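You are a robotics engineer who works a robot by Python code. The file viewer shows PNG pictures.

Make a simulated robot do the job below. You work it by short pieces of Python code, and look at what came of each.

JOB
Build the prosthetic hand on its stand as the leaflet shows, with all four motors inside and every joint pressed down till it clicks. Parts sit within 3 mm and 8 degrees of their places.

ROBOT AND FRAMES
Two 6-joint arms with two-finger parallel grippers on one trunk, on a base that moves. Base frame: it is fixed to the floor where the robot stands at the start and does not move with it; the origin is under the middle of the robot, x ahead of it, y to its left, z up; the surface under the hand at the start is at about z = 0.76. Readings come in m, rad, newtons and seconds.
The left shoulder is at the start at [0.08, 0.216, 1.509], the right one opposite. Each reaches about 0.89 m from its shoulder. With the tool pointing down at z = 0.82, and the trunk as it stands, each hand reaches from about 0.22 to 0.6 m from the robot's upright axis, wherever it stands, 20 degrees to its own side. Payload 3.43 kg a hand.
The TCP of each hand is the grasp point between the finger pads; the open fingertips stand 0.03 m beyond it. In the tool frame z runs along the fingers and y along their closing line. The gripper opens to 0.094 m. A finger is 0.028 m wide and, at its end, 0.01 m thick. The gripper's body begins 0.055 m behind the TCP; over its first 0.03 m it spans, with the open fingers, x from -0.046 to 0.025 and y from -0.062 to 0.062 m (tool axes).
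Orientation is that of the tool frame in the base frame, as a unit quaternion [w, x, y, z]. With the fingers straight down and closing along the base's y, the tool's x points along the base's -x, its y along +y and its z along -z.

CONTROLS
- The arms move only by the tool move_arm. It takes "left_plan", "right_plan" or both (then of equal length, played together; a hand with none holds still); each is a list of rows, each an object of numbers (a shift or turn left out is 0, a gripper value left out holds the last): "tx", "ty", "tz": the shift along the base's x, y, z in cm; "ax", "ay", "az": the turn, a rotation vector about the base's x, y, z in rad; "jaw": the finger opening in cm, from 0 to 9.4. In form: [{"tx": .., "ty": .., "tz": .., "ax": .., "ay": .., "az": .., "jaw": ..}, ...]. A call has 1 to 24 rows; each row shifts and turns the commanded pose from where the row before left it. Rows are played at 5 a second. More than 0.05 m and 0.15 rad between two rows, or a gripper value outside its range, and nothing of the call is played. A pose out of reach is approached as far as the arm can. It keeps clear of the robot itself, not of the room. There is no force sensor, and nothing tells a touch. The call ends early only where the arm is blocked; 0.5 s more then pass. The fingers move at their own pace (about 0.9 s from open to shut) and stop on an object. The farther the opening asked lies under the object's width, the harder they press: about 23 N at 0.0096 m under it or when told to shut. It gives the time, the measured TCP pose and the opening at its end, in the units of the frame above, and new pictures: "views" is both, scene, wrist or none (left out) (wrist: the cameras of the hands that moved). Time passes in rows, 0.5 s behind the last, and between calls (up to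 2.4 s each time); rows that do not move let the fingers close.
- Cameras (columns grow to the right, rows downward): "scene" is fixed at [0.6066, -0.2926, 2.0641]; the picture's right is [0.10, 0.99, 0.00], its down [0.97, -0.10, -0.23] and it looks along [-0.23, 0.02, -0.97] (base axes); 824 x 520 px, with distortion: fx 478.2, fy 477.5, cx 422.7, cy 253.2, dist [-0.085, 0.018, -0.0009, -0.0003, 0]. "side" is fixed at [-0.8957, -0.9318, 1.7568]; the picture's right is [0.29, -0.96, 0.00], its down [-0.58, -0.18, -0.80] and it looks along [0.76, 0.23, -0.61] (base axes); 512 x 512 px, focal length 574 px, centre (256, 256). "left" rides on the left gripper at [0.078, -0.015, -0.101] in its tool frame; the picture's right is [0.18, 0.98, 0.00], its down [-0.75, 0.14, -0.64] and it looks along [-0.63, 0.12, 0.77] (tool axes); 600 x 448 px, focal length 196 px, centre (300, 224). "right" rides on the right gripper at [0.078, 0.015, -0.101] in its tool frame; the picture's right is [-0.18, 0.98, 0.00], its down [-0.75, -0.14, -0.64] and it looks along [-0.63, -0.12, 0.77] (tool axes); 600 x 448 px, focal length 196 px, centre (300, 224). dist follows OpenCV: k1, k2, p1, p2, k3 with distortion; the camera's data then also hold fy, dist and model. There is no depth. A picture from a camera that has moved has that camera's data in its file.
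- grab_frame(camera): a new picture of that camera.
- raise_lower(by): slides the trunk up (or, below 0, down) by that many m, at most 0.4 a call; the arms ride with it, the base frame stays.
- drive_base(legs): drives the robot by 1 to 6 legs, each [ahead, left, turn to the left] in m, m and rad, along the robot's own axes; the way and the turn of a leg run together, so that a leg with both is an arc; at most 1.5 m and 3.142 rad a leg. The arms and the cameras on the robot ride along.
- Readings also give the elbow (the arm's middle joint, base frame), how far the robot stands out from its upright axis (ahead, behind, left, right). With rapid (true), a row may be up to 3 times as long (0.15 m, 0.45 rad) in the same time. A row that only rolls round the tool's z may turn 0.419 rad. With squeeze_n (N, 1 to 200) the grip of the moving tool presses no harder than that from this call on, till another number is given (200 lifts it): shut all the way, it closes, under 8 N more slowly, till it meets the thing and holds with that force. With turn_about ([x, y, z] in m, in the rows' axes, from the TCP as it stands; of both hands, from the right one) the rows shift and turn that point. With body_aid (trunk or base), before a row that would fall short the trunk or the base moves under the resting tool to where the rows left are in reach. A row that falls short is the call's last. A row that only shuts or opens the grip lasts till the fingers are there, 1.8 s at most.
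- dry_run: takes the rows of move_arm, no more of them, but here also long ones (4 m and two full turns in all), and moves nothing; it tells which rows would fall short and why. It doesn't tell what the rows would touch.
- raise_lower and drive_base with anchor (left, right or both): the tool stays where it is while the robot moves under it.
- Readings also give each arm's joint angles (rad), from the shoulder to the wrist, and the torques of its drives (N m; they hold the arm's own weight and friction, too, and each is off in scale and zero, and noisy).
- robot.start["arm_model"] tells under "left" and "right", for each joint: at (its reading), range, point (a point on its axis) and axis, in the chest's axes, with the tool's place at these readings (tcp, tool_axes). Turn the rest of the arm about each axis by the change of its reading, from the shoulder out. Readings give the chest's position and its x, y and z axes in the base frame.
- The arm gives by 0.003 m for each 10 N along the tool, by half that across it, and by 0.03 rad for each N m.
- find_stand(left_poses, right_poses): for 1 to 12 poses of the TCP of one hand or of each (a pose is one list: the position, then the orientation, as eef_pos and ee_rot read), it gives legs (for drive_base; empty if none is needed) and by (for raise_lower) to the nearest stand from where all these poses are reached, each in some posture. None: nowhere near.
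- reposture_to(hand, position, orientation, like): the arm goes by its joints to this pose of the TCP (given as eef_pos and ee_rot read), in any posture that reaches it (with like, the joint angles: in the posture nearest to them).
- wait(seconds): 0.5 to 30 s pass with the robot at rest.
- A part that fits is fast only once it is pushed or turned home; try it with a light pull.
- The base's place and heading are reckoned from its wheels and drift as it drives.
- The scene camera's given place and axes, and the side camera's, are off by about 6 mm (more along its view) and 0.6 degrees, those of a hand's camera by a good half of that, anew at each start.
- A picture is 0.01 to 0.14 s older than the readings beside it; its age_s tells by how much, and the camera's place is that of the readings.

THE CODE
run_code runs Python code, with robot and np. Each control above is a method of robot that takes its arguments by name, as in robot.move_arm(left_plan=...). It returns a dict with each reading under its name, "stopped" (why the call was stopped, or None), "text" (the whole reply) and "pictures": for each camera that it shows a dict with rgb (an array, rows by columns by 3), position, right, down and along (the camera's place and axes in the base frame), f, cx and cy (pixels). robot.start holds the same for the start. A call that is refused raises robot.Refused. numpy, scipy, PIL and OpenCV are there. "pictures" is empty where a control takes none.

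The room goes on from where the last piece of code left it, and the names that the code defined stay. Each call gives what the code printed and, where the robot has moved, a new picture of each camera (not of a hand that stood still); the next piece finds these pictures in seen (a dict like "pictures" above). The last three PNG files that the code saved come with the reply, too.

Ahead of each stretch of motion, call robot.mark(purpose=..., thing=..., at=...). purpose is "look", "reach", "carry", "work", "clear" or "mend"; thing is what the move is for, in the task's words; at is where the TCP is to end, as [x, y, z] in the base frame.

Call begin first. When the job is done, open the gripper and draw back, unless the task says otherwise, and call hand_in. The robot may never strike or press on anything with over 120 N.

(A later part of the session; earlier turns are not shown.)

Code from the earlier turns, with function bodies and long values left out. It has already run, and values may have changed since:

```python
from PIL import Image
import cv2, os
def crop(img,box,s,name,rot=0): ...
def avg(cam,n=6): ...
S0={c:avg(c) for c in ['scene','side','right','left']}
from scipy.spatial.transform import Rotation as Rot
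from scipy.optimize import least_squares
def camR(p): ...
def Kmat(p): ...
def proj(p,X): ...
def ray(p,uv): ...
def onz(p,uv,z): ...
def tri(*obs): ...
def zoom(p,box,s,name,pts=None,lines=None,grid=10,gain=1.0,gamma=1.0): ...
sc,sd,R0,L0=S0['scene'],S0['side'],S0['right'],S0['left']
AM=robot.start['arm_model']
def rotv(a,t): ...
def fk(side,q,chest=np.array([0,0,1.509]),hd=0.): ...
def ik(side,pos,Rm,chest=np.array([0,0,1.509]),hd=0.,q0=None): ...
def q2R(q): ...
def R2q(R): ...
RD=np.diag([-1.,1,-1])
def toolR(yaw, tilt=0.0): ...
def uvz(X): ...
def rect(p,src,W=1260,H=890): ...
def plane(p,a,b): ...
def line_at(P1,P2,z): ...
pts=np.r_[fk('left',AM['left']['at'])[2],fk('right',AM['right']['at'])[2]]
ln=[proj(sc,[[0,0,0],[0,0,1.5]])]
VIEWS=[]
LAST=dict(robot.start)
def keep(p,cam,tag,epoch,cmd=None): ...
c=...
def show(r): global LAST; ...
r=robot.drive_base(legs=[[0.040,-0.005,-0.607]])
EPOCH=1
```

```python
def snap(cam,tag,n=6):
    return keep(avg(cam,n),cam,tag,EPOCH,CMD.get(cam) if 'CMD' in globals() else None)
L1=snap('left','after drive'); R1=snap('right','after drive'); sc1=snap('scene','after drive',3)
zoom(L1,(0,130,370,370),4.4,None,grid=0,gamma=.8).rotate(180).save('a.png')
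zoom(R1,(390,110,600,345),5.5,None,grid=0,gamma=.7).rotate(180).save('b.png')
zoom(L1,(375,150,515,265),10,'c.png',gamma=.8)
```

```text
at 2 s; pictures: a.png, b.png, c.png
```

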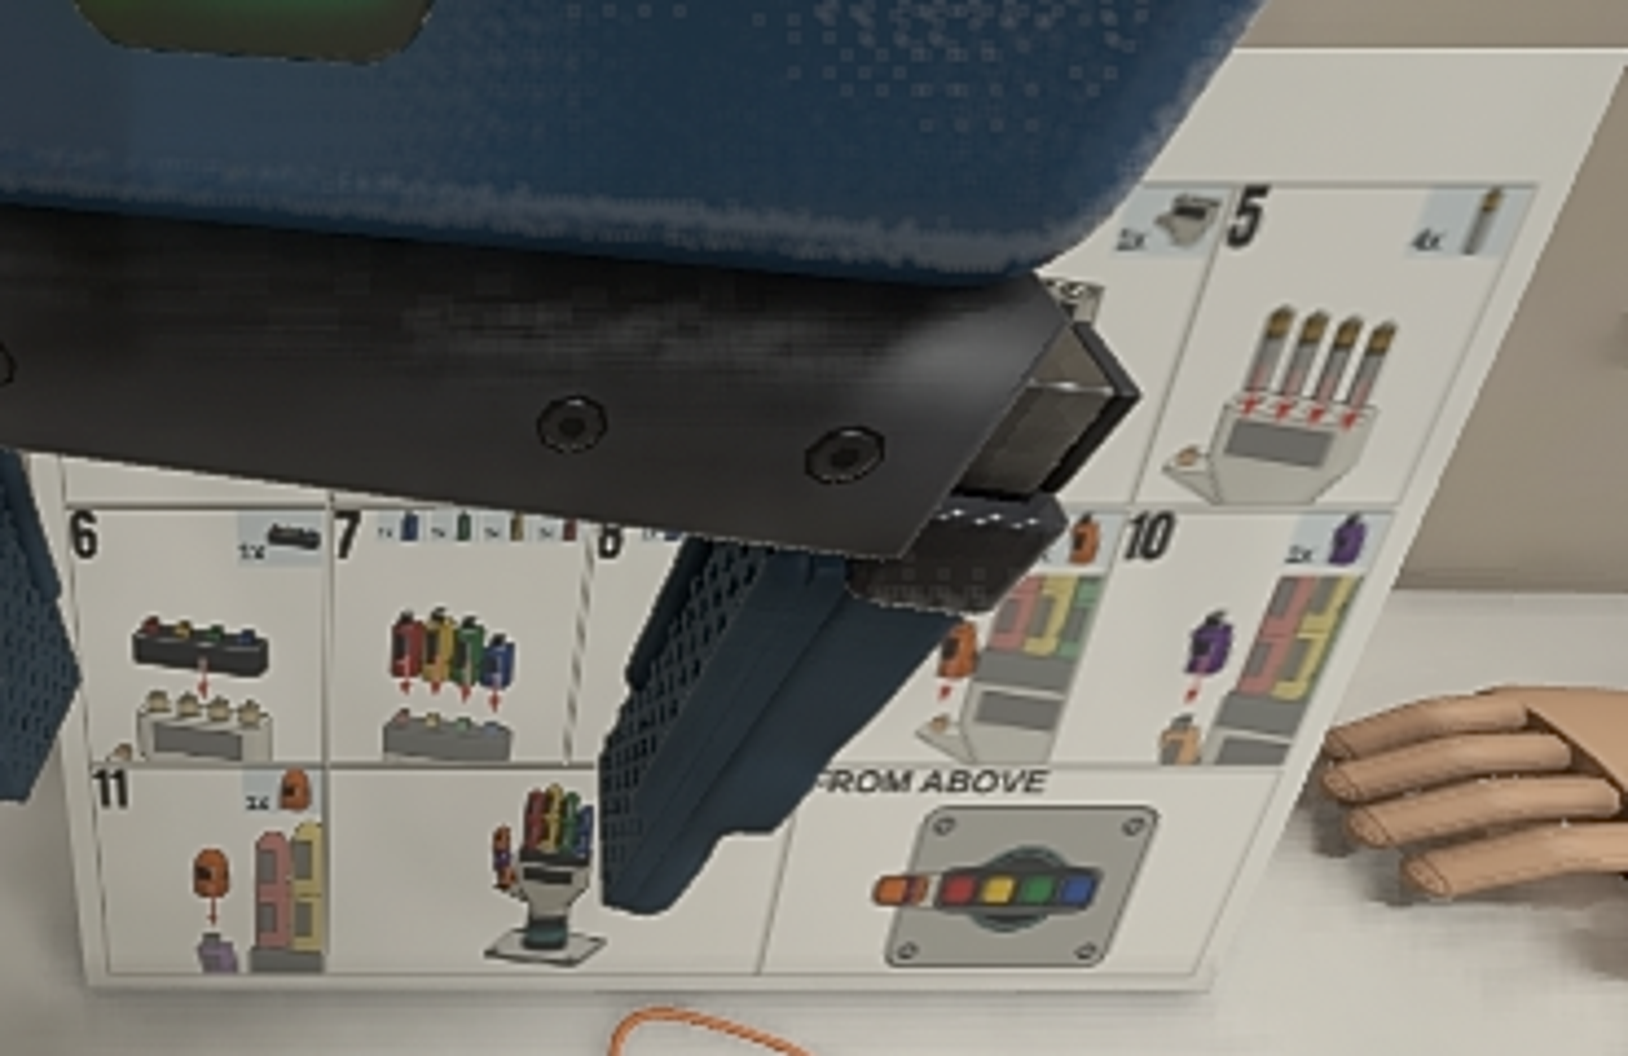

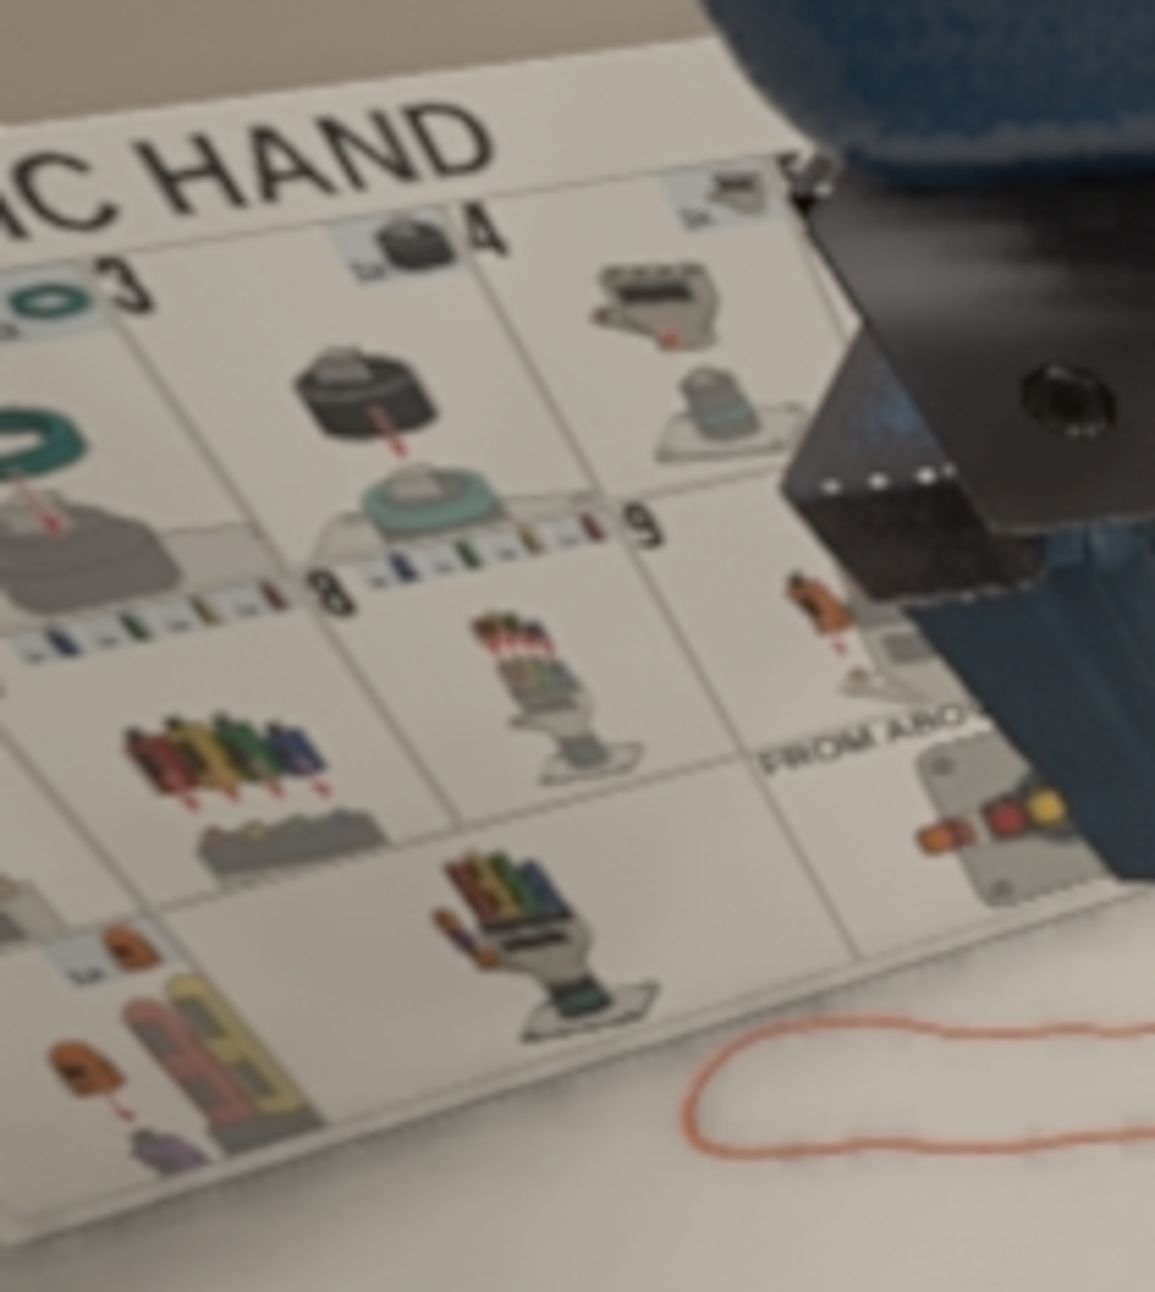

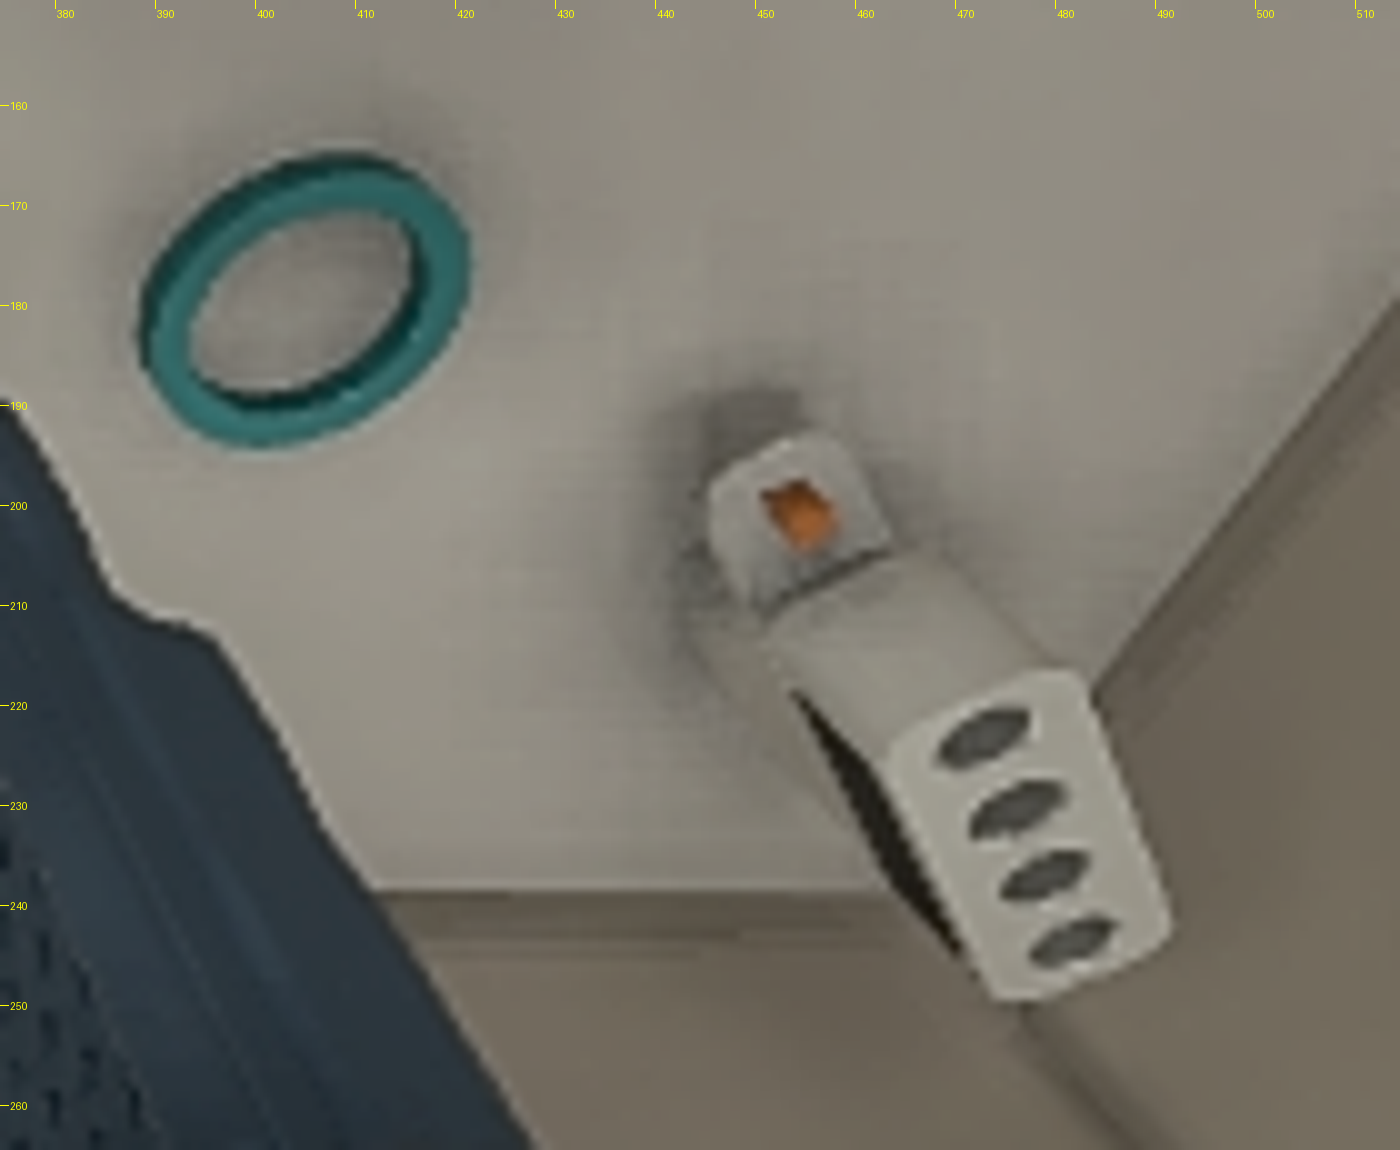

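```python
def PR(p): return rotv([0,0,1],np.radians(p[3]))@RD@rotv([0,1,0],-np.radians(p[4]))@rotv([1,0,0],np.radians(p[5]))
CMD={'left':np.array([0.5417,-0.231,0.996,-34.65,0,0,9.4]),'right':np.array([0.2305,-0.538,1.0475,-34.6,0,0,9.4])}
LOG=[]
def W(side,pos=None,yaw=None,tilt=None,roll=None,jaw=None,v=0.16,base=None,d=None):
    p=(CMD[side] if base is None else base[0]).copy()
    if pos is not None: p[:3]=pos
    if d is not None: p[:3]+=np.array(d)
    for i,a in ((3,yaw),(4,tilt),(5,roll),(6,jaw)):
        if a is not None: p[i]=a
    return (p,v)
def path(side,wps,smooth=True,w=0.62):
    P=[CMD[side].copy()]; T=[0.]
    for p,v in wps:
        a=Rot.from_matrix(PR(p)@PR(P[-1]).T).magnitude(); a=max(a,np.radians(abs(p[3]-P[-1][3])))
        T.append(T[-1]+max(np.linalg.norm(p[:3]-P[-1][:3])/v,a/w,0.05)); P.append(p)
    n=max(1,int(np.ceil(T[-1]/0.2-1e-6))); ts=np.linspace(0,T[-1],n+1); P=np.array(P)
    S=np.stack([np.interp(ts,T,P[:,i]) for i in range(7)],1)
    if smooth and n>1:
        E=np.r_[S[:1],S,S[-1:]]; S=np.r_[S[:1],(E[1:-2]+E[2:-1])/2,S[-1:]]
    return S
def rows(S):
    out=[]
    for a,b in zip(S[:-1],S[1:]):
        d=(b[:3]-a[:3])*100; r=Rot.from_matrix(PR(b)@PR(a).T).as_rotvec()
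        out.append(dict(tx=float(d[0]),ty=float(d[1]),tz=float(d[2]),ax=float(r[0]),ay=float(r[1]),az=float(r[2]),jaw=float(np.clip(b[6],0,9.4))))
    return out
def play(left=None,right=None,dry=False,quiet=False,**kw):
    Ss={k:v for k,v in (('left',left),('right',right)) if v is not None}
    n=max(len(s) for s in Ss.values())
    Ss={k:np.r_[s,np.repeat(s[-1:],n-len(s),0)] for k,s in Ss.items()}
    if dry:
        print(n-1,'rows',robot.dry_run(**{k+'_plan':rows(s[:25]) for k,s in Ss.items()})['text']); return
    global LAST
    for i in range(0,n-1,24):
        r=robot.move_arm(**{k+'_plan':rows(s[i:i+25]) for k,s in Ss.items()},**kw); LAST=r
        for k,s in Ss.items(): CMD[k]=s[i:i+25][-1].copy()
        LOG.append((r,{k:v.copy() for k,v in CMD.items()}))
        if r['stopped']: print('STOPPED',r['text']); raise RuntimeError('stopped')
    if not quiet:
        for k in Ss: status(k)
    return r
def status(k):
    r=LAST; e=(np.array(r[k+'_eef_pos'])-CMD[k][:3])*1000; a=Rot.from_matrix(q2R(r[k+'_ee_rot'])@PR(CMD[k]).T).as_rotvec()
    print(k,'t',r['t'],'cmd',CMD[k],'err mm',e.round(1),'rot',a.round(3),'open',r[k+'_opening'],'\n   q',r[k+'_joint angles'],'tq',r[k+'_joint torques'],'chest z',r['chest position'][2])
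print('ring',tri((sc,(502.3,394.2)),(sd,(162.8,171.5)),(L1,(405.3,180.3))))
print('palm',tri((sc,(541.7,426.3)),(sd,(151.3,140.5)),(L1,(472.8,223.2))),tri((sc,(553.5,452.3)),(sd,(153.8,132.5)),(L1,(481.5,243.5))))
print('wrist',tri((sc,(352.3,202.4)),(sd,(196.7,282.2)),(R1,(305,16))))
SL=path('left',[W('left',[0.700,-0.088,1.035],yaw=-25)]); SR=path('right',[W('right',[0.165,-0.452,1.045],yaw=-27)])
play(SL,SR,dry=True)
```

```text
ring (array([ 0.7042, -0.0948,  0.7746]), [0.69, 1.36, 2.87])
palm (array([ 0.7874, -0.019 ,  0.8426]), [0.71, 1.55, 2.98]) (array([0.8523, 0.0019, 0.8413]), [0.52, 1.55, 2.77])
wrist (array([ 0.1503, -0.4466,  0.8023]), [1.64, 1.07, 2.13])
8 rows every row is in reach
at 2 s; pictures: scene, side
```

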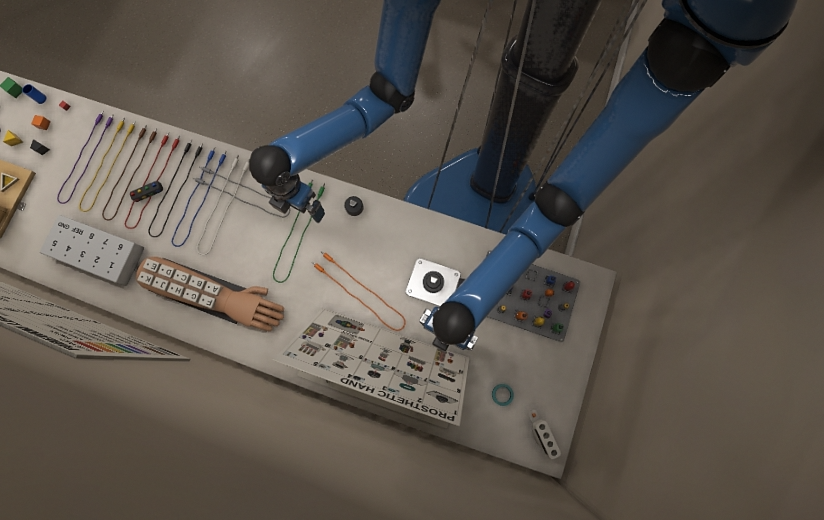

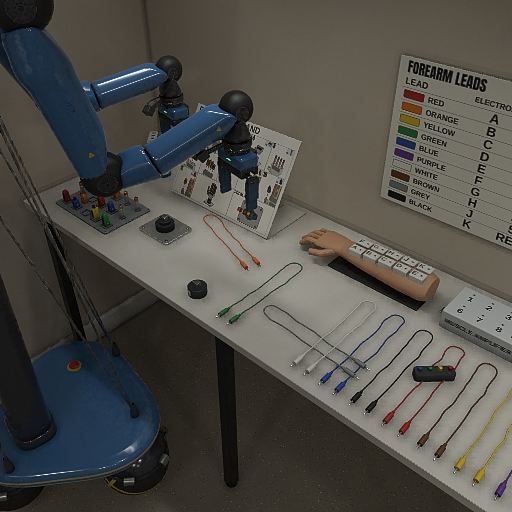

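```python
robot.mark(purpose='reach',thing='ring',at=[0.705,-0.095,0.795])
SL=path('left',[W('left',[0.700,-0.090,1.03],yaw=-8,jaw=7.8)]); SR=path('right',[W('right',[0.160,-0.450,1.045],yaw=-27,jaw=7.6)])
play(SL,SR)
L2=snap('left','over ring high'); R2=snap('right','over wrist high')
zoom(L2,(0,0,600,300),2.6,'a.png',grid=20,gamma=.8); zoom(R2,(0,0,600,300),2.6,'b.png',grid=20,gamma=.8)
```

```text
left t 3.7 cmd [ 0.7  -0.09  1.03 -8.    0.    0.    7.8 ] err mm [-100.9  -91.7  -22.1] rot [-0.002  0.002 -0.304] open 0.0879 
   q [-0.066, 0.354, 0.0, 1.433, 0.002, -1.787, 0.227] tq [0.27, 12.38, -0.12, 5.9, -0.09, 0.05, 0.14] chest z 1.5075
right t 3.7 cmd [  0.16   -0.45    1.045 -27.      0.      0.      7.6  ] err mm [ 33.3 -40.6  -1.4] rot [-0.006 -0.009 -0.063] open 0.083 
   q [0.264, -0.035, 0.0, 2.053, 0.0, -2.005, -0.333] tq [-0.48, 7.97, 1.07, 6.69, -0.01, 0.1, 0.01] chest z 1.5075
at 4 s; pictures: scene, right, left, side, a.png, b.png
```

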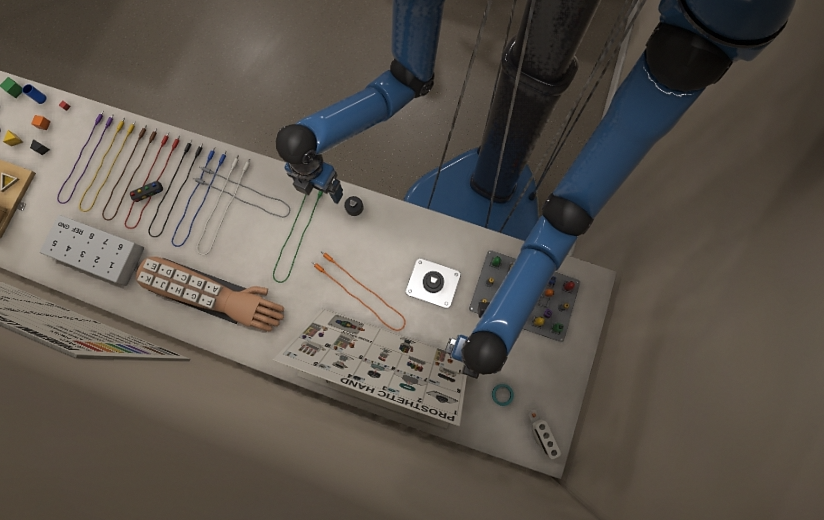

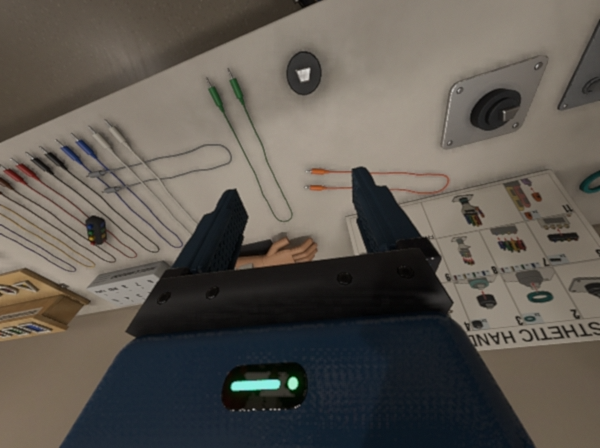

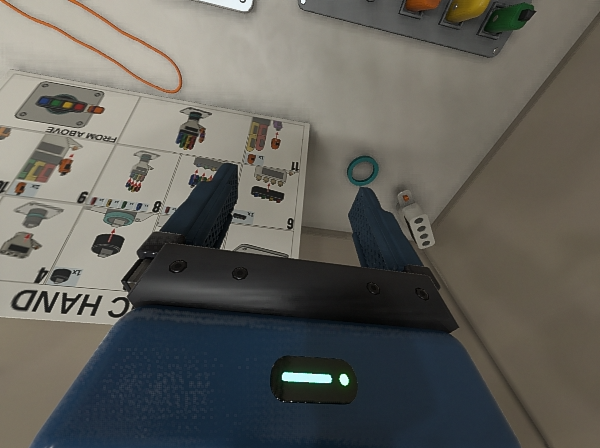

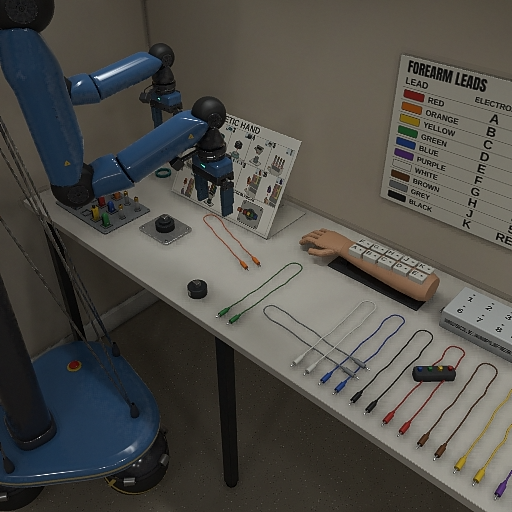

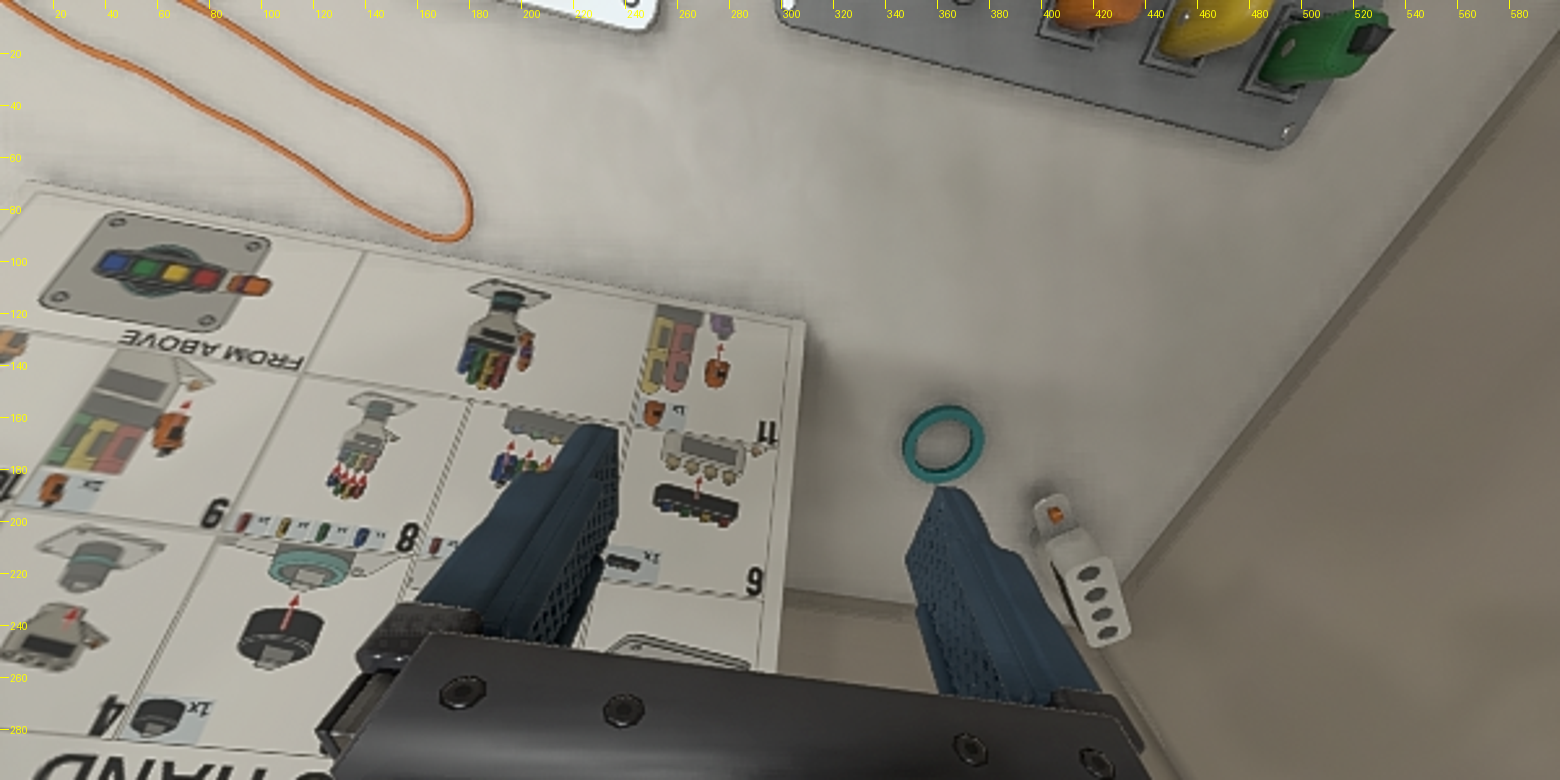

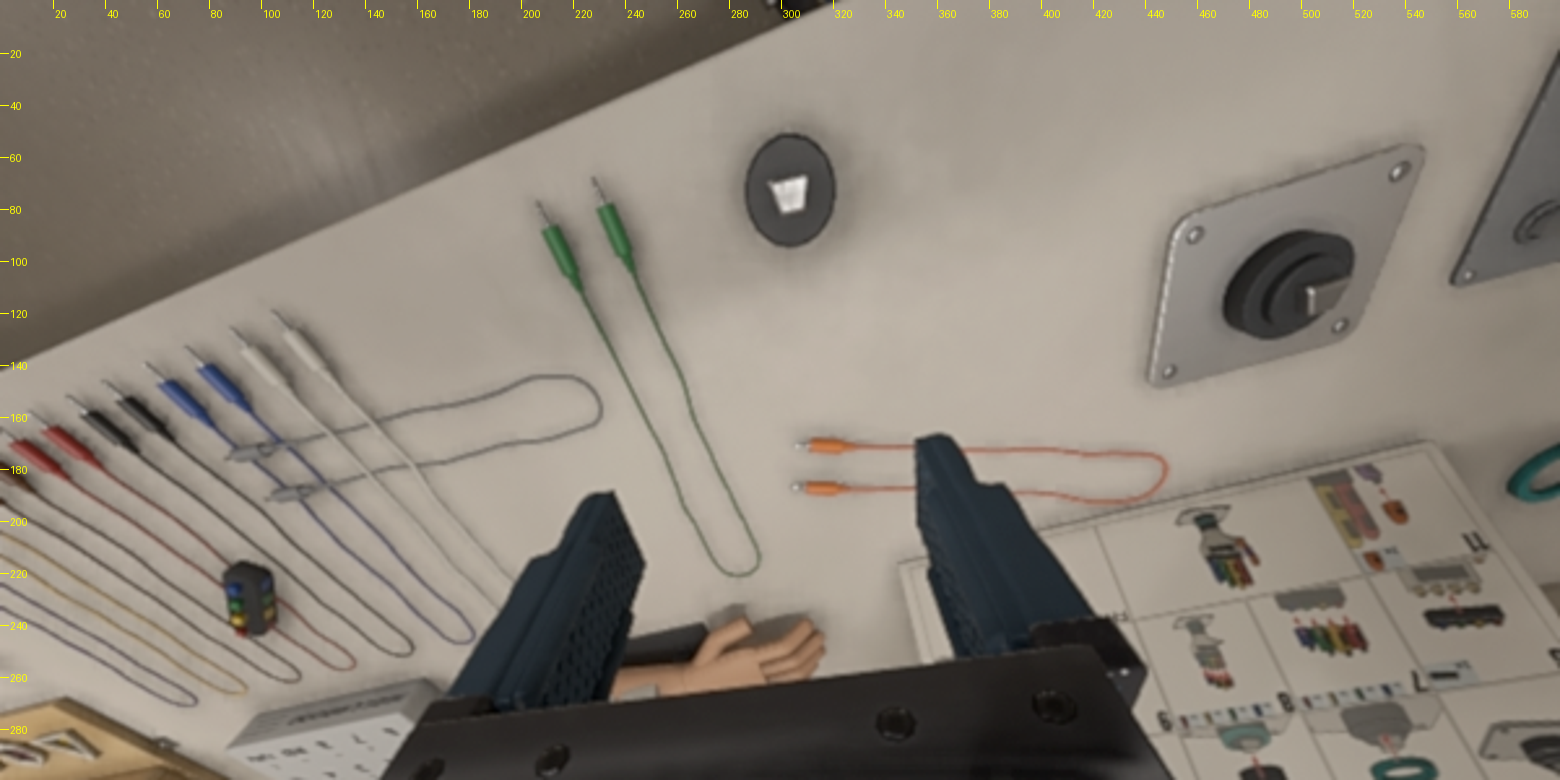

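```python
print(LAST['text']); print(LAST.keys()); print(SL); print(SR)
```

```text
t: 3.7
left_eef_pos: [0.5991, -0.1817, 1.0079]
left_ee_rot: [-0.001, 0.22, 0.975, -0.001]
left_opening: 0.0879
left_joint angles: [-0.066, 0.354, 0.0, 1.433, 0.002, -1.787, 0.227]
left_joint torques: [0.27, 12.38, -0.12, 5.9, -0.09, 0.05, 0.14]
left_elbow: [0.3483, 0.0157, 1.1835]
right_eef_pos: [0.1933, -0.4906, 1.0436]
right_ee_rot: [0.005, 0.264, 0.965, -0.002]
right_opening: 0.083
right_joint angles: [0.264, -0.035, 0.0, 2.053, 0.0, -2.005, -0.333]
right_joint torques: [-0.48, 7.97, 1.07, 6.69, -0.01, 0.1, 0.01]
right_elbow: [-0.0028, -0.2588, 1.1465]
right hand out of reach, approached as far as the arm can: row 3 (row 3: joint 5 at its end (1 is at the shoulder); short by 0.01 m and 0.017 rad)
left joints allow a turn about the tool's z of: [3.142, -2.618]
right joints allow a turn about the tool's z of: [3.316, -2.618]
trunk travel left (down, up): [-0.84, 0.0]
robot x, y, heading: [0.0349, -0.0183, -0.604]
stands out: [0.605, 0.382, 0.368, 0.359]
chest position: [0.0356, -0.0165, 1.5075]
chest axes: [[0.8232, -0.5677, 0.0], [0.5677, 0.8232, 0.0], [0.0, 0.0, 1.0]]
dict_keys(['stopped', 'text', 't', 'left_eef_pos', 'left_ee_rot', 'left_opening', 'left_joint angles', 'left_joint torques', 'left_elbow', 'right_eef_pos', 'right_ee_rot', 'right_opening', 'right_joint angles', 'right_joint torques', 'right_elbow', 'right hand out of reach, approached as far as the arm can', "left joints allow a turn about the tool's z of", "right joints allow a turn about the tool's z of", 'trunk travel left (down, up)', 'robot x, y, heading', 'stands out', 'chest position', 'chest axes', 'pictures'])
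[[  0.5417  -0.231    0.996  -34.65     0.       0.       9.4   ]
 [  0.553   -0.2209   0.9984 -32.7464   0.       0.       9.2857]
 [  0.5756  -0.2008   1.0033 -28.9393   0.       0.       9.0571]
 [  0.5982  -0.1806   1.0081 -25.1321   0.       0.       8.8286]
 [  0.6208  -0.1605   1.013  -21.325    0.       0.       8.6   ]
 [  0.6435  -0.1404   1.0179 -17.5179   0.       0.       8.3714]
 [  0.6661  -0.1202   1.0227 -13.7107   0.       0.       8.1429]
 [  0.6887  -0.1001   1.0276  -9.9036   0.       0.       7.9143]
 [  0.7     -0.09     1.03    -8.       0.       0.       7.8   ]]
[[  0.2305  -0.538    1.0475 -34.6      0.       0.       9.4   ]
 [  0.2217  -0.527    1.0472 -33.65     0.       0.       9.175 ]
 [  0.2041  -0.505    1.0466 -31.75     0.       0.       8.725 ]
 [  0.1864  -0.483    1.0459 -29.85     0.       0.       8.275 ]
 [  0.1688  -0.461    1.0453 -27.95     0.       0.       7.825 ]
 [  0.16    -0.45     1.045  -27.       0.       0.       7.6   ]]
at 4 s; pictures: none, as the robot has not moved
```

```python
import re
BASE=np.array([0.0356,-0.0172,-0.604]); CHZ=1.5085
def check(side,S,verbose=False):
    q=np.array(LAST[side+'_joint angles']); rg=np.array(AM[side]['range']); ok=True; worst=9; mel=9
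    for p in S:
        q,e=ik(side,p[:3],PR(p),np.array([BASE[0],BASE[1],CHZ]),BASE[2],q)
        m=np.delete(np.minimum(q-rg[:,0],rg[:,1]-q),2); worst=min(worst,m.min()); mel=min(mel,q[3])
        if e>3e-4 or m.min()<0.015 or q[3]<0.2: ok=False; print('  bad',side,p,q,e)
    if verbose: print(side,'ok',ok,'margin',round(worst,3),'min elbow',round(mel,2),'q end',q)
    return ok
def play(left=None,right=None,dry=False,quiet=False,**kw):
    global LAST
    Ss={k:v for k,v in (('left',left),('right',right)) if v is not None}
    ok=all([check(k,s,dry) for k,s in Ss.items()])
    n=max(len(s) for s in Ss.values())
    if dry: print(n-1,'rows'); return
    assert ok
    Ss={k:np.r_[s,np.repeat(s[-1:],n-len(s),0)] for k,s in Ss.items()}
    for i in range(0,n-1,24):
        r=robot.move_arm(**{k+'_plan':rows(s[i:i+25]) for k,s in Ss.items()},**kw); LAST=r
        for k,s in Ss.items(): CMD[k]=s[i:i+25][-1].copy()
        LOG.append((r,{k:v.copy() for k,v in CMD.items()}))
        extra=[k for k in r if k not in robot.start and 'allow a turn' not in k]
        if r['stopped'] or any('out of reach' in k for k in extra): print('STOPPED',r['text']); raise RuntimeError('stopped')
        for k in extra: print('NOTE',k,r[k])
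    if not quiet:
        for k in Ss: status(k)
    return r
CMD['left']=SL[3].copy(); CMD['right']=SR[3].copy()
L2['cmd']=CMD['left'].copy(); R2['cmd']=None
SL=path('left',[W('left',[0.700,-0.090,1.03],yaw=-8,jaw=7.8)])
SR=path('right',[W('right',d=[0,0,-0.015],v=.1),W('right',[0.160,-0.450,1.02],yaw=-27,jaw=7.6,v=.1)])
print([check('right',SR[i:i+1],True) for i in range(len(SR))]); check('left',SL,True)
```

```text
bad right [  0.1864  -0.483    1.0459 -29.85     0.       0.       8.275 ] [ 0.2597 -0.0605  0.      2.0803 -0.0001 -2.0071 -0.3427] 0.0030500158960629527
right ok False margin 0.0 min elbow 2.08 q end [ 0.2597 -0.0605  0.      2.0803 -0.0001 -2.0071 -0.3427]
  bad right [  0.1851  -0.4813   1.0379 -29.7013   0.       0.       8.2398] [ 0.2595 -0.0654  0.      2.0644 -0.0001 -1.9991 -0.3451] 1.5776848107708164e-10
right ok False margin 0.008 min elbow 2.06 q end [ 0.2595 -0.0654  0.      2.0644 -0.0001 -1.9991 -0.3451]
right ok True margin 0.042 min elbow 2.07 q end [ 0.2583 -0.106   0.      2.0714 -0.0001 -1.9654 -0.3576]
right ok True margin 0.06 min elbow 2.11 q end [ 0.2561 -0.1622  0.      2.1096 -0.0001 -1.9474 -0.3777]
right ok True margin 0.07 min elbow 2.13 q end [ 0.2549 -0.1906  0.      2.1275 -0.0001 -1.937  -0.3877]
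[False, False, True, True, True]
left ok True margin 0.212 min elbow 1.3 q end [ 0.1974  0.4802  0.      1.3023 -0.     -1.7826  0.267 ]
at 4 s; pictures: none, as the robot has not moved
```

```python
_check=check
def check(side,S,verbose=False): return _check(side,S[1:] if len(S)>1 else S,verbose)
SR=path('right',[W('right',d=[0,0,-0.022],v=.14),W('right',[0.160,-0.450,1.022],yaw=-27,jaw=7.6,v=.08)],smooth=False)
play(SL,SR)
L3=snap('left','over ring high'); R3=snap('right','over wrist high')
print(uvz(np.array(LAST['left_eef_pos'])),LAST['right_eef_pos'])
```

```text
left t 5.6 cmd [ 0.7  -0.09  1.03 -8.    0.    0.    7.8 ] err mm [-0.9  0.5  0.3] rot [-0.002  0.002 -0.005] open 0.0779 
   q [0.199, 0.48, 0.0, 1.307, 0.002, -1.789, 0.262] tq [0.27, 14.03, -0.1, 6.05, -0.16, 0.08, 0.15] chest z 1.5075
right t 5.6 cmd [  0.16   -0.45    1.022 -27.      0.      0.      7.6  ] err mm [ 6.3 -7.5 -1.7] rot [-0.008 -0.008 -0.013] open 0.0766 
   q [0.258, -0.168, 0.0, 2.108, 0.0, -1.929, -0.375] tq [-0.47, 5.75, 0.92, 6.83, -0.01, 0.16, 0.04] chest z 1.5075
[0.6722 0.212  1.0303] [0.1663, -0.4575, 1.0203]
at 6 s; pictures: scene, right, left, side
```

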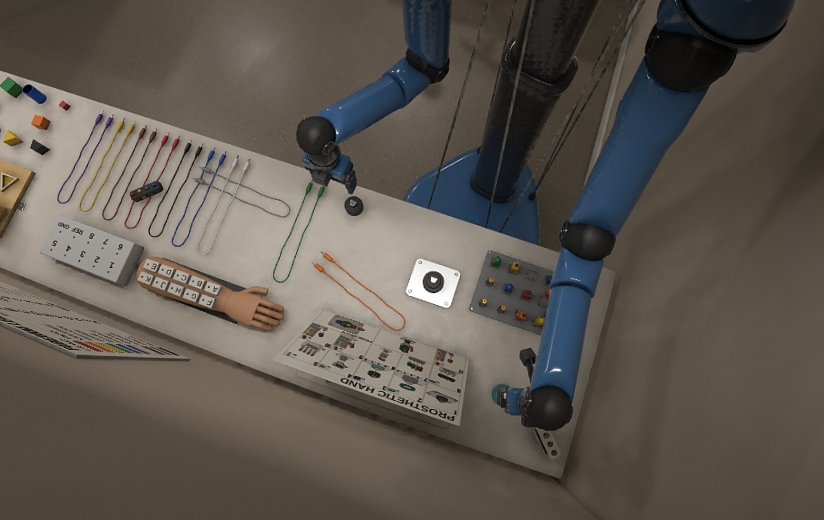

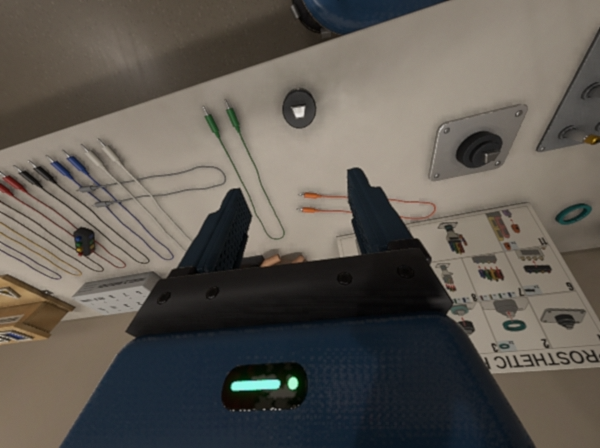

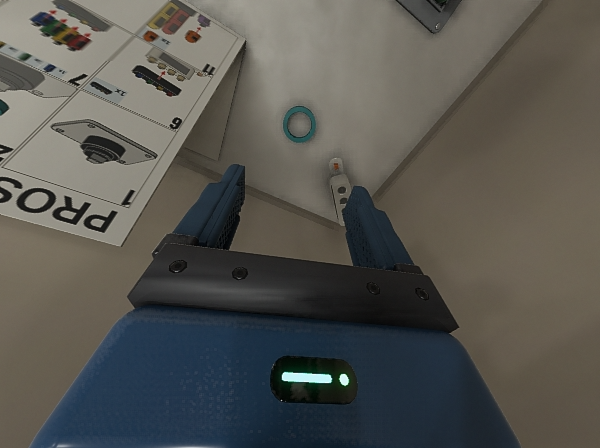

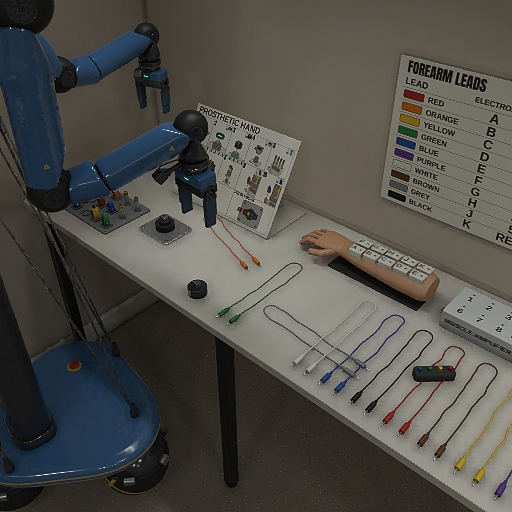

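```python
def R2p(R,yaw0):
    s=least_squares(lambda x:Rot.from_matrix(PR([0,0,0,*x])@R.T).as_rotvec(),[yaw0,0,0]); return s.x
def resync(k):
    CMD[k][:3]=LAST[k+'_eef_pos']; CMD[k][3:6]=R2p(q2R(LAST[k+'_ee_rot']),CMD[k][3])
resync('right'); R3['cmd']=CMD['right'].copy(); print(CMD)
def trunk(by):
    global LAST,CHZ
    r=robot.raise_lower(by=by); LAST=r; CHZ+=by
    for k in CMD: CMD[k][2]+=by; status(k)
    LOG.append((r,{k:v.copy() for k,v in CMD.items()})); print(r['stopped'])
trunk(-0.165)
def snap(cam,tag,n=6):
    p=keep(avg(cam,n),cam,tag,EPOCH,CMD.get(cam)); p['read']={k:v for k,v in LAST.items() if k not in('text','pictures')}; return p
L4=snap('left','over ring'); R4=snap('right','over wrist')
zoom(L4,(200,90,420,270),6,'a.png',gamma=.8); zoom(R4,(200,90,420,270),6,'b.png',gamma=.7)
```

```text
{'left': array([ 0.7 , -0.09,  1.03, -8.  ,  0.  ,  0.  ,  7.8 ]), 'right': array([  0.1663,  -0.4575,   1.0203, -27.7657,   0.6386,   0.1962,   7.6   ])}
left t 8.1 cmd [ 0.7   -0.09   0.865 -8.     0.     0.     7.8  ] err mm [1.6 1.  0.6] rot [-0.002  0.002 -0.005] open 0.0779 
   q [0.199, 0.48, 0.0, 1.3, 0.002, -1.782, 0.262] tq [0.59, 14.06, -0.21, 5.44, -0.05, 0.13, 0.13] chest z 1.3444
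right t 8.1 cmd [  0.1663  -0.4575   0.8553 -27.7657   0.6386   0.1962   7.6   ] err mm [2.  0.8 0.1] rot [-0. -0. -0.] open 0.0766 
   q [0.255, -0.168, 0.0, 2.105, 0.0, -1.925, -0.372] tq [-0.1, 4.95, 0.79, 6.7, -0.02, 0.21, -0.03] chest z 1.3444
None
at 8 s; pictures: scene, right, left, side, a.png, b.png
```

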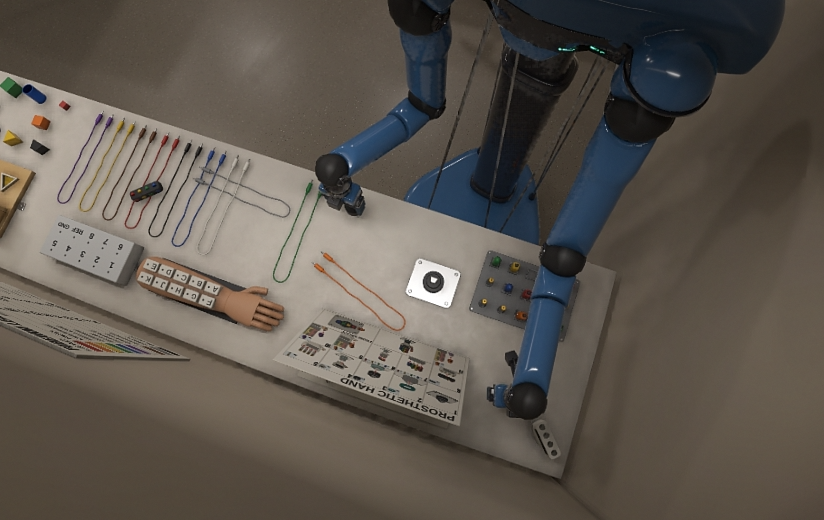

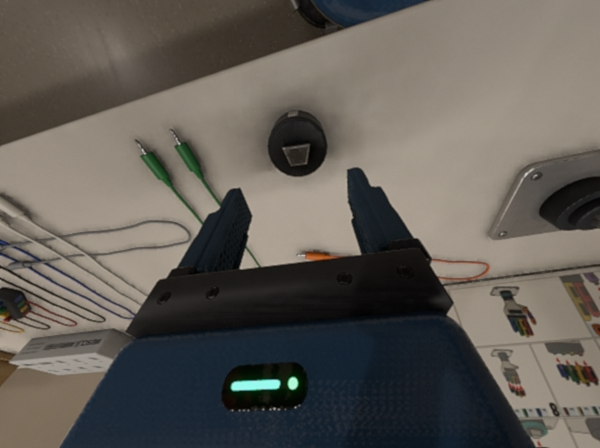

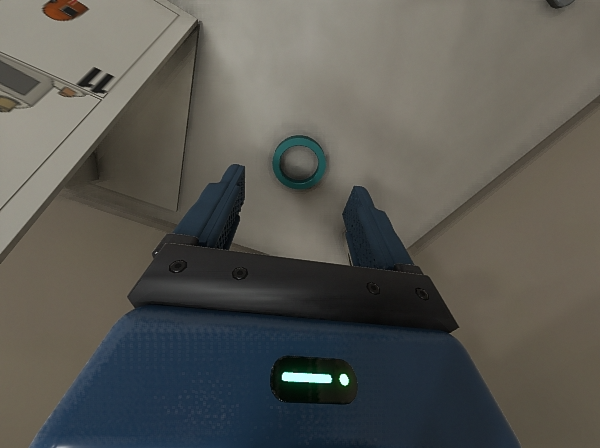

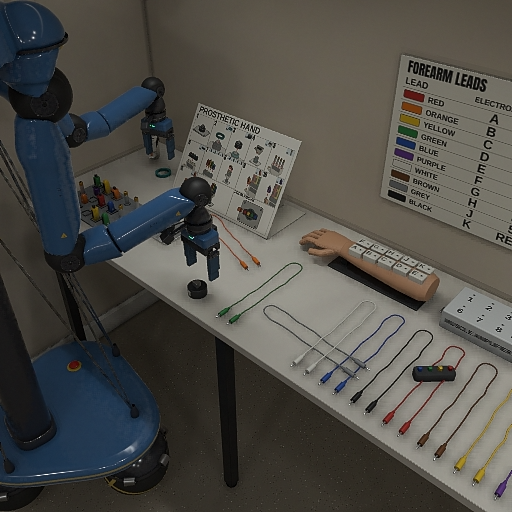

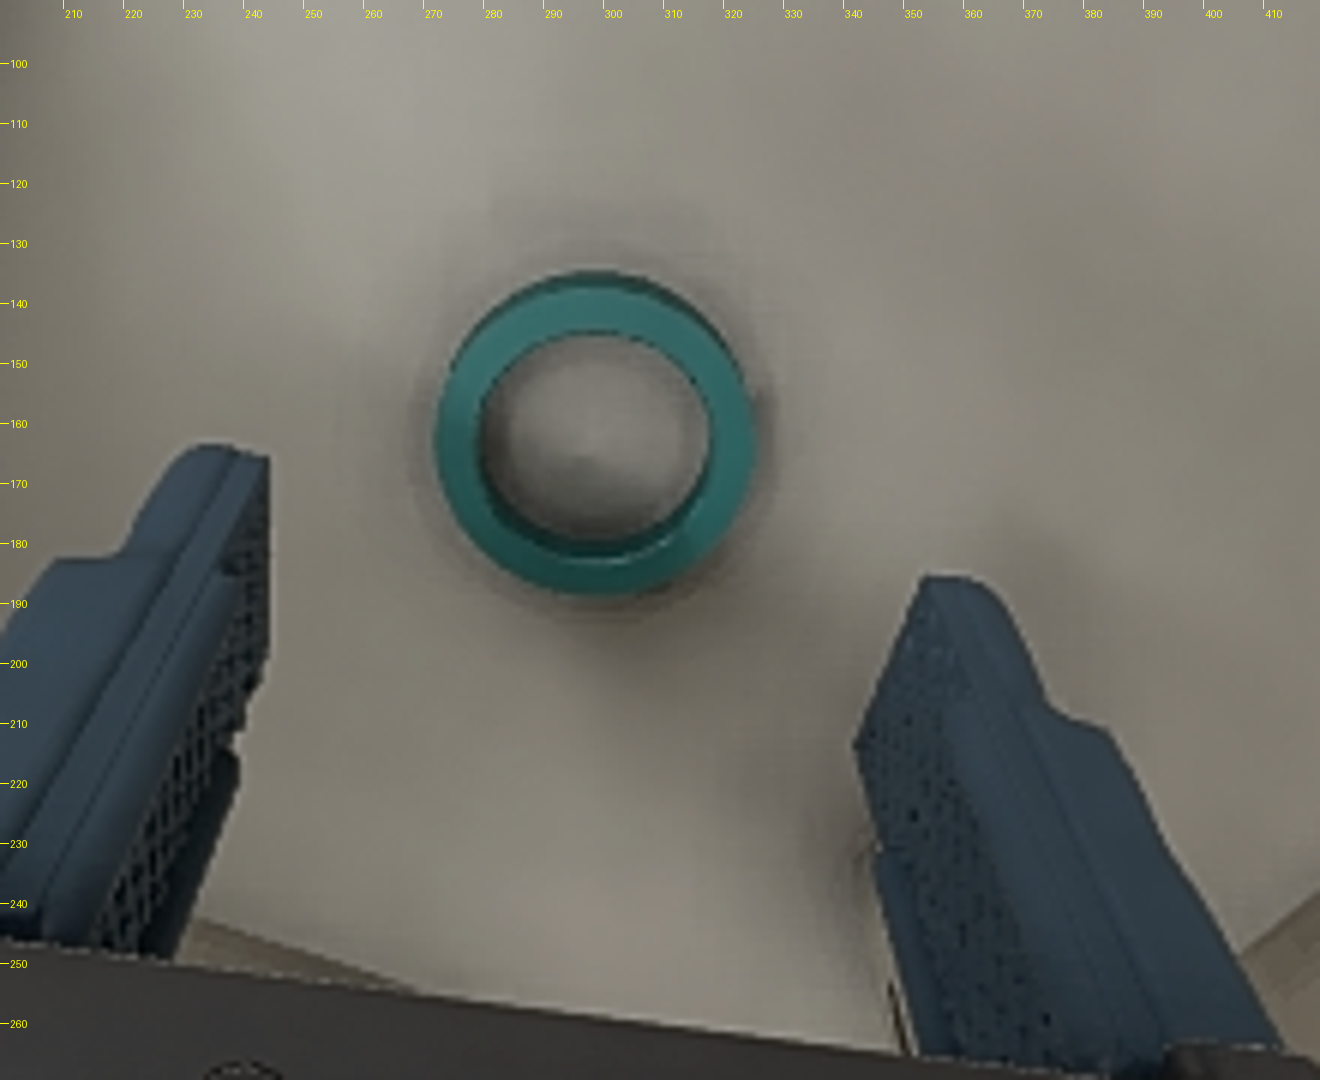

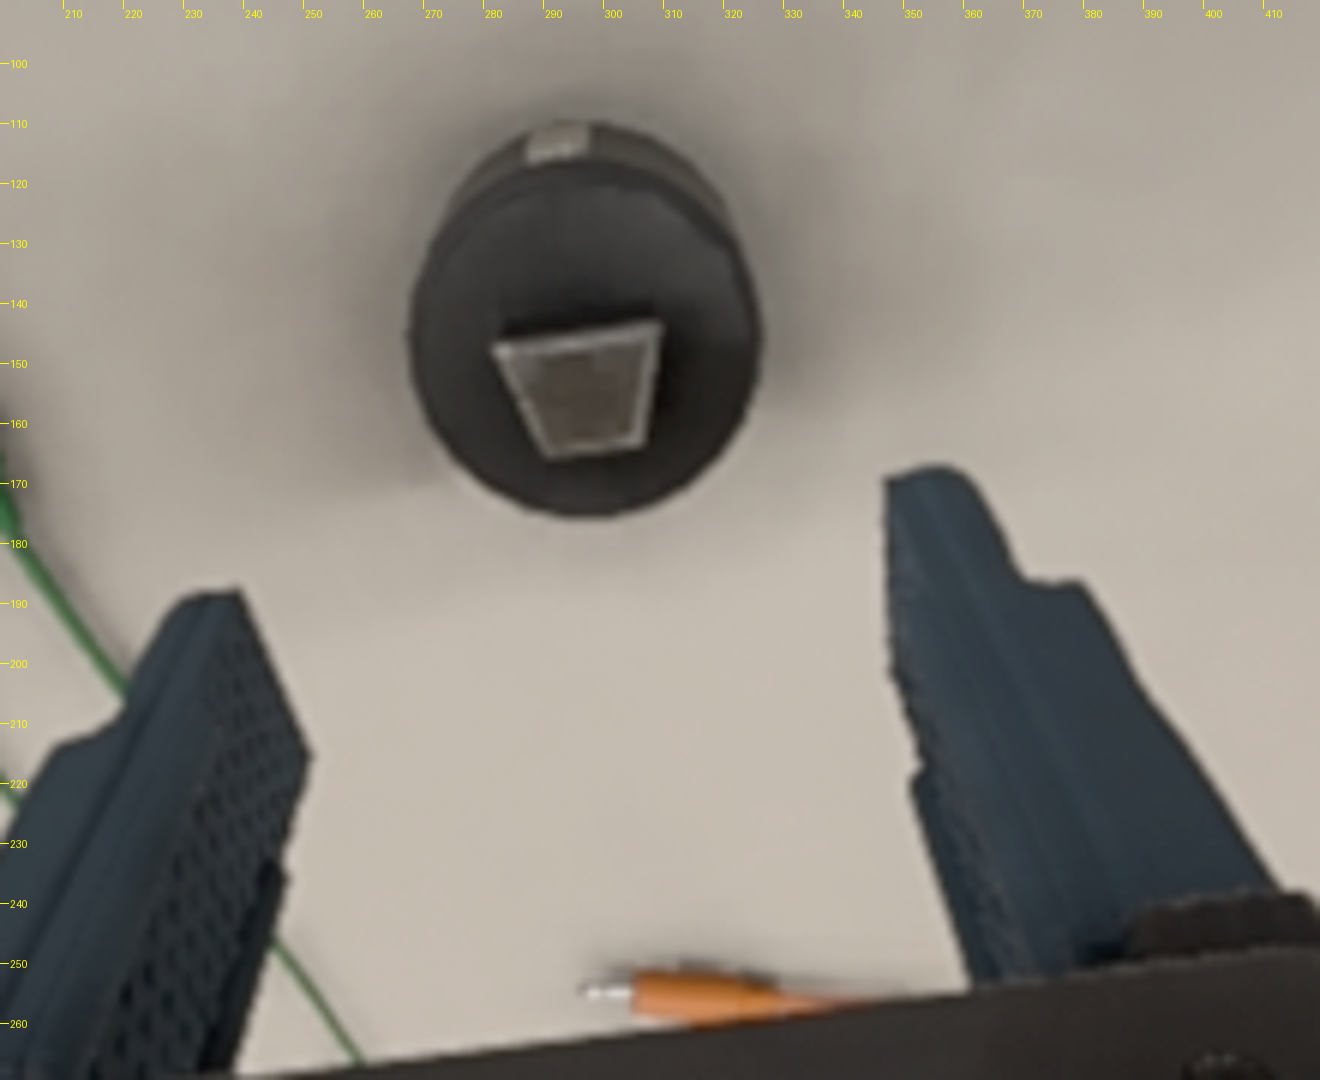

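```python
def mount(p,r,side):
    R=q2R(r[side+'_ee_rot']); return R.T@(p['position']-np.array(r[side+'_eef_pos'])), R.T@camR(p)
MN={}
for s,p in (('left',L4),('right',R4)):
    MN[s]=mount(p,LAST,s); print(s,MN[s][0],'\n',MN[s][1].T)
    print(mount(S0[s],robot.start,s)[0])
def toolcam(t,R): return dict(position=t,right=R[:,0],down=R[:,1],along=R[:,2],f=196.2,cx=299.5,cy=223.5)
for s,o in (('left',.0779),('right',.0766)):
    print(proj(toolcam(*MN[s]),[[.014,-o/2,.03],[-.014,-o/2,.03],[.014,o/2,.03],[-.014,o/2,.03]]))
for r,c in LOG:
    for s in ('left','right'):
        p,R,_=fk(s,r[s+'_joint angles'],np.array([BASE[0],BASE[1],r['chest position'][2]]),BASE[2])
        print(s,((p-r[s+'_eef_pos'])*1000).round(1),Rot.from_matrix(R@q2R(r[s+'_ee_rot']).T).as_rotvec().round(4),r['chest position'])
zoom(L1,(200,150,400,230),8,'a.png',gamma=.7); zoom(R0,(200,150,400,230),8,'b.png',gamma=.6)
```

```text
left [ 0.0787 -0.0154 -0.0998] 
 [[ 0.1845  0.9828 -0.0007]
 [-0.7545  0.1412 -0.6409]
 [-0.6298  0.1188  0.7676]]
[ 0.0796 -0.0161 -0.1004]
right [ 0.0776  0.0141 -0.1006] 
 [[-0.1836  0.983   0.0015]
 [-0.7539 -0.1398 -0.642 ]
 [-0.6309 -0.119   0.7667]]
[ 0.0776  0.0135 -0.1024]
[[249.2896 169.7586]
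 [248.4637 202.5624]
 [354.7318 187.8395]
 [342.6494 216.8604]]
[[246.4474 185.1599]
 [258.3004 214.5176]
 [350.4811 167.323 ]
 [351.1771 200.4396]]
left [-0.5 -0.7 -0.3] [-0.0001 -0.0013  0.0004] [0.0356, -0.0165, 1.5075]
right [-1.7 -0.6 -0.4] [-0.0034  0.0001 -0.0009] [0.0356, -0.0165, 1.5075]
left [0.5 0.1 0.1] [0.0008 0.0004 0.0008] [0.0352, -0.0168, 1.5075]
right [-0.3 -0.8 -1. ] [-0.0001  0.001  -0.0023] [0.0352, -0.0168, 1.5075]
left [-1.8 -0.4 -0.5] [0.0008 0.0004 0.0008] [0.037, -0.0156, 1.3444]
right [-1.3 -1.4 -0.1] [-0.0008  0.0003 -0.0023] [0.037, -0.0156, 1.3444]
at 8 s; pictures: a.png, b.png
```

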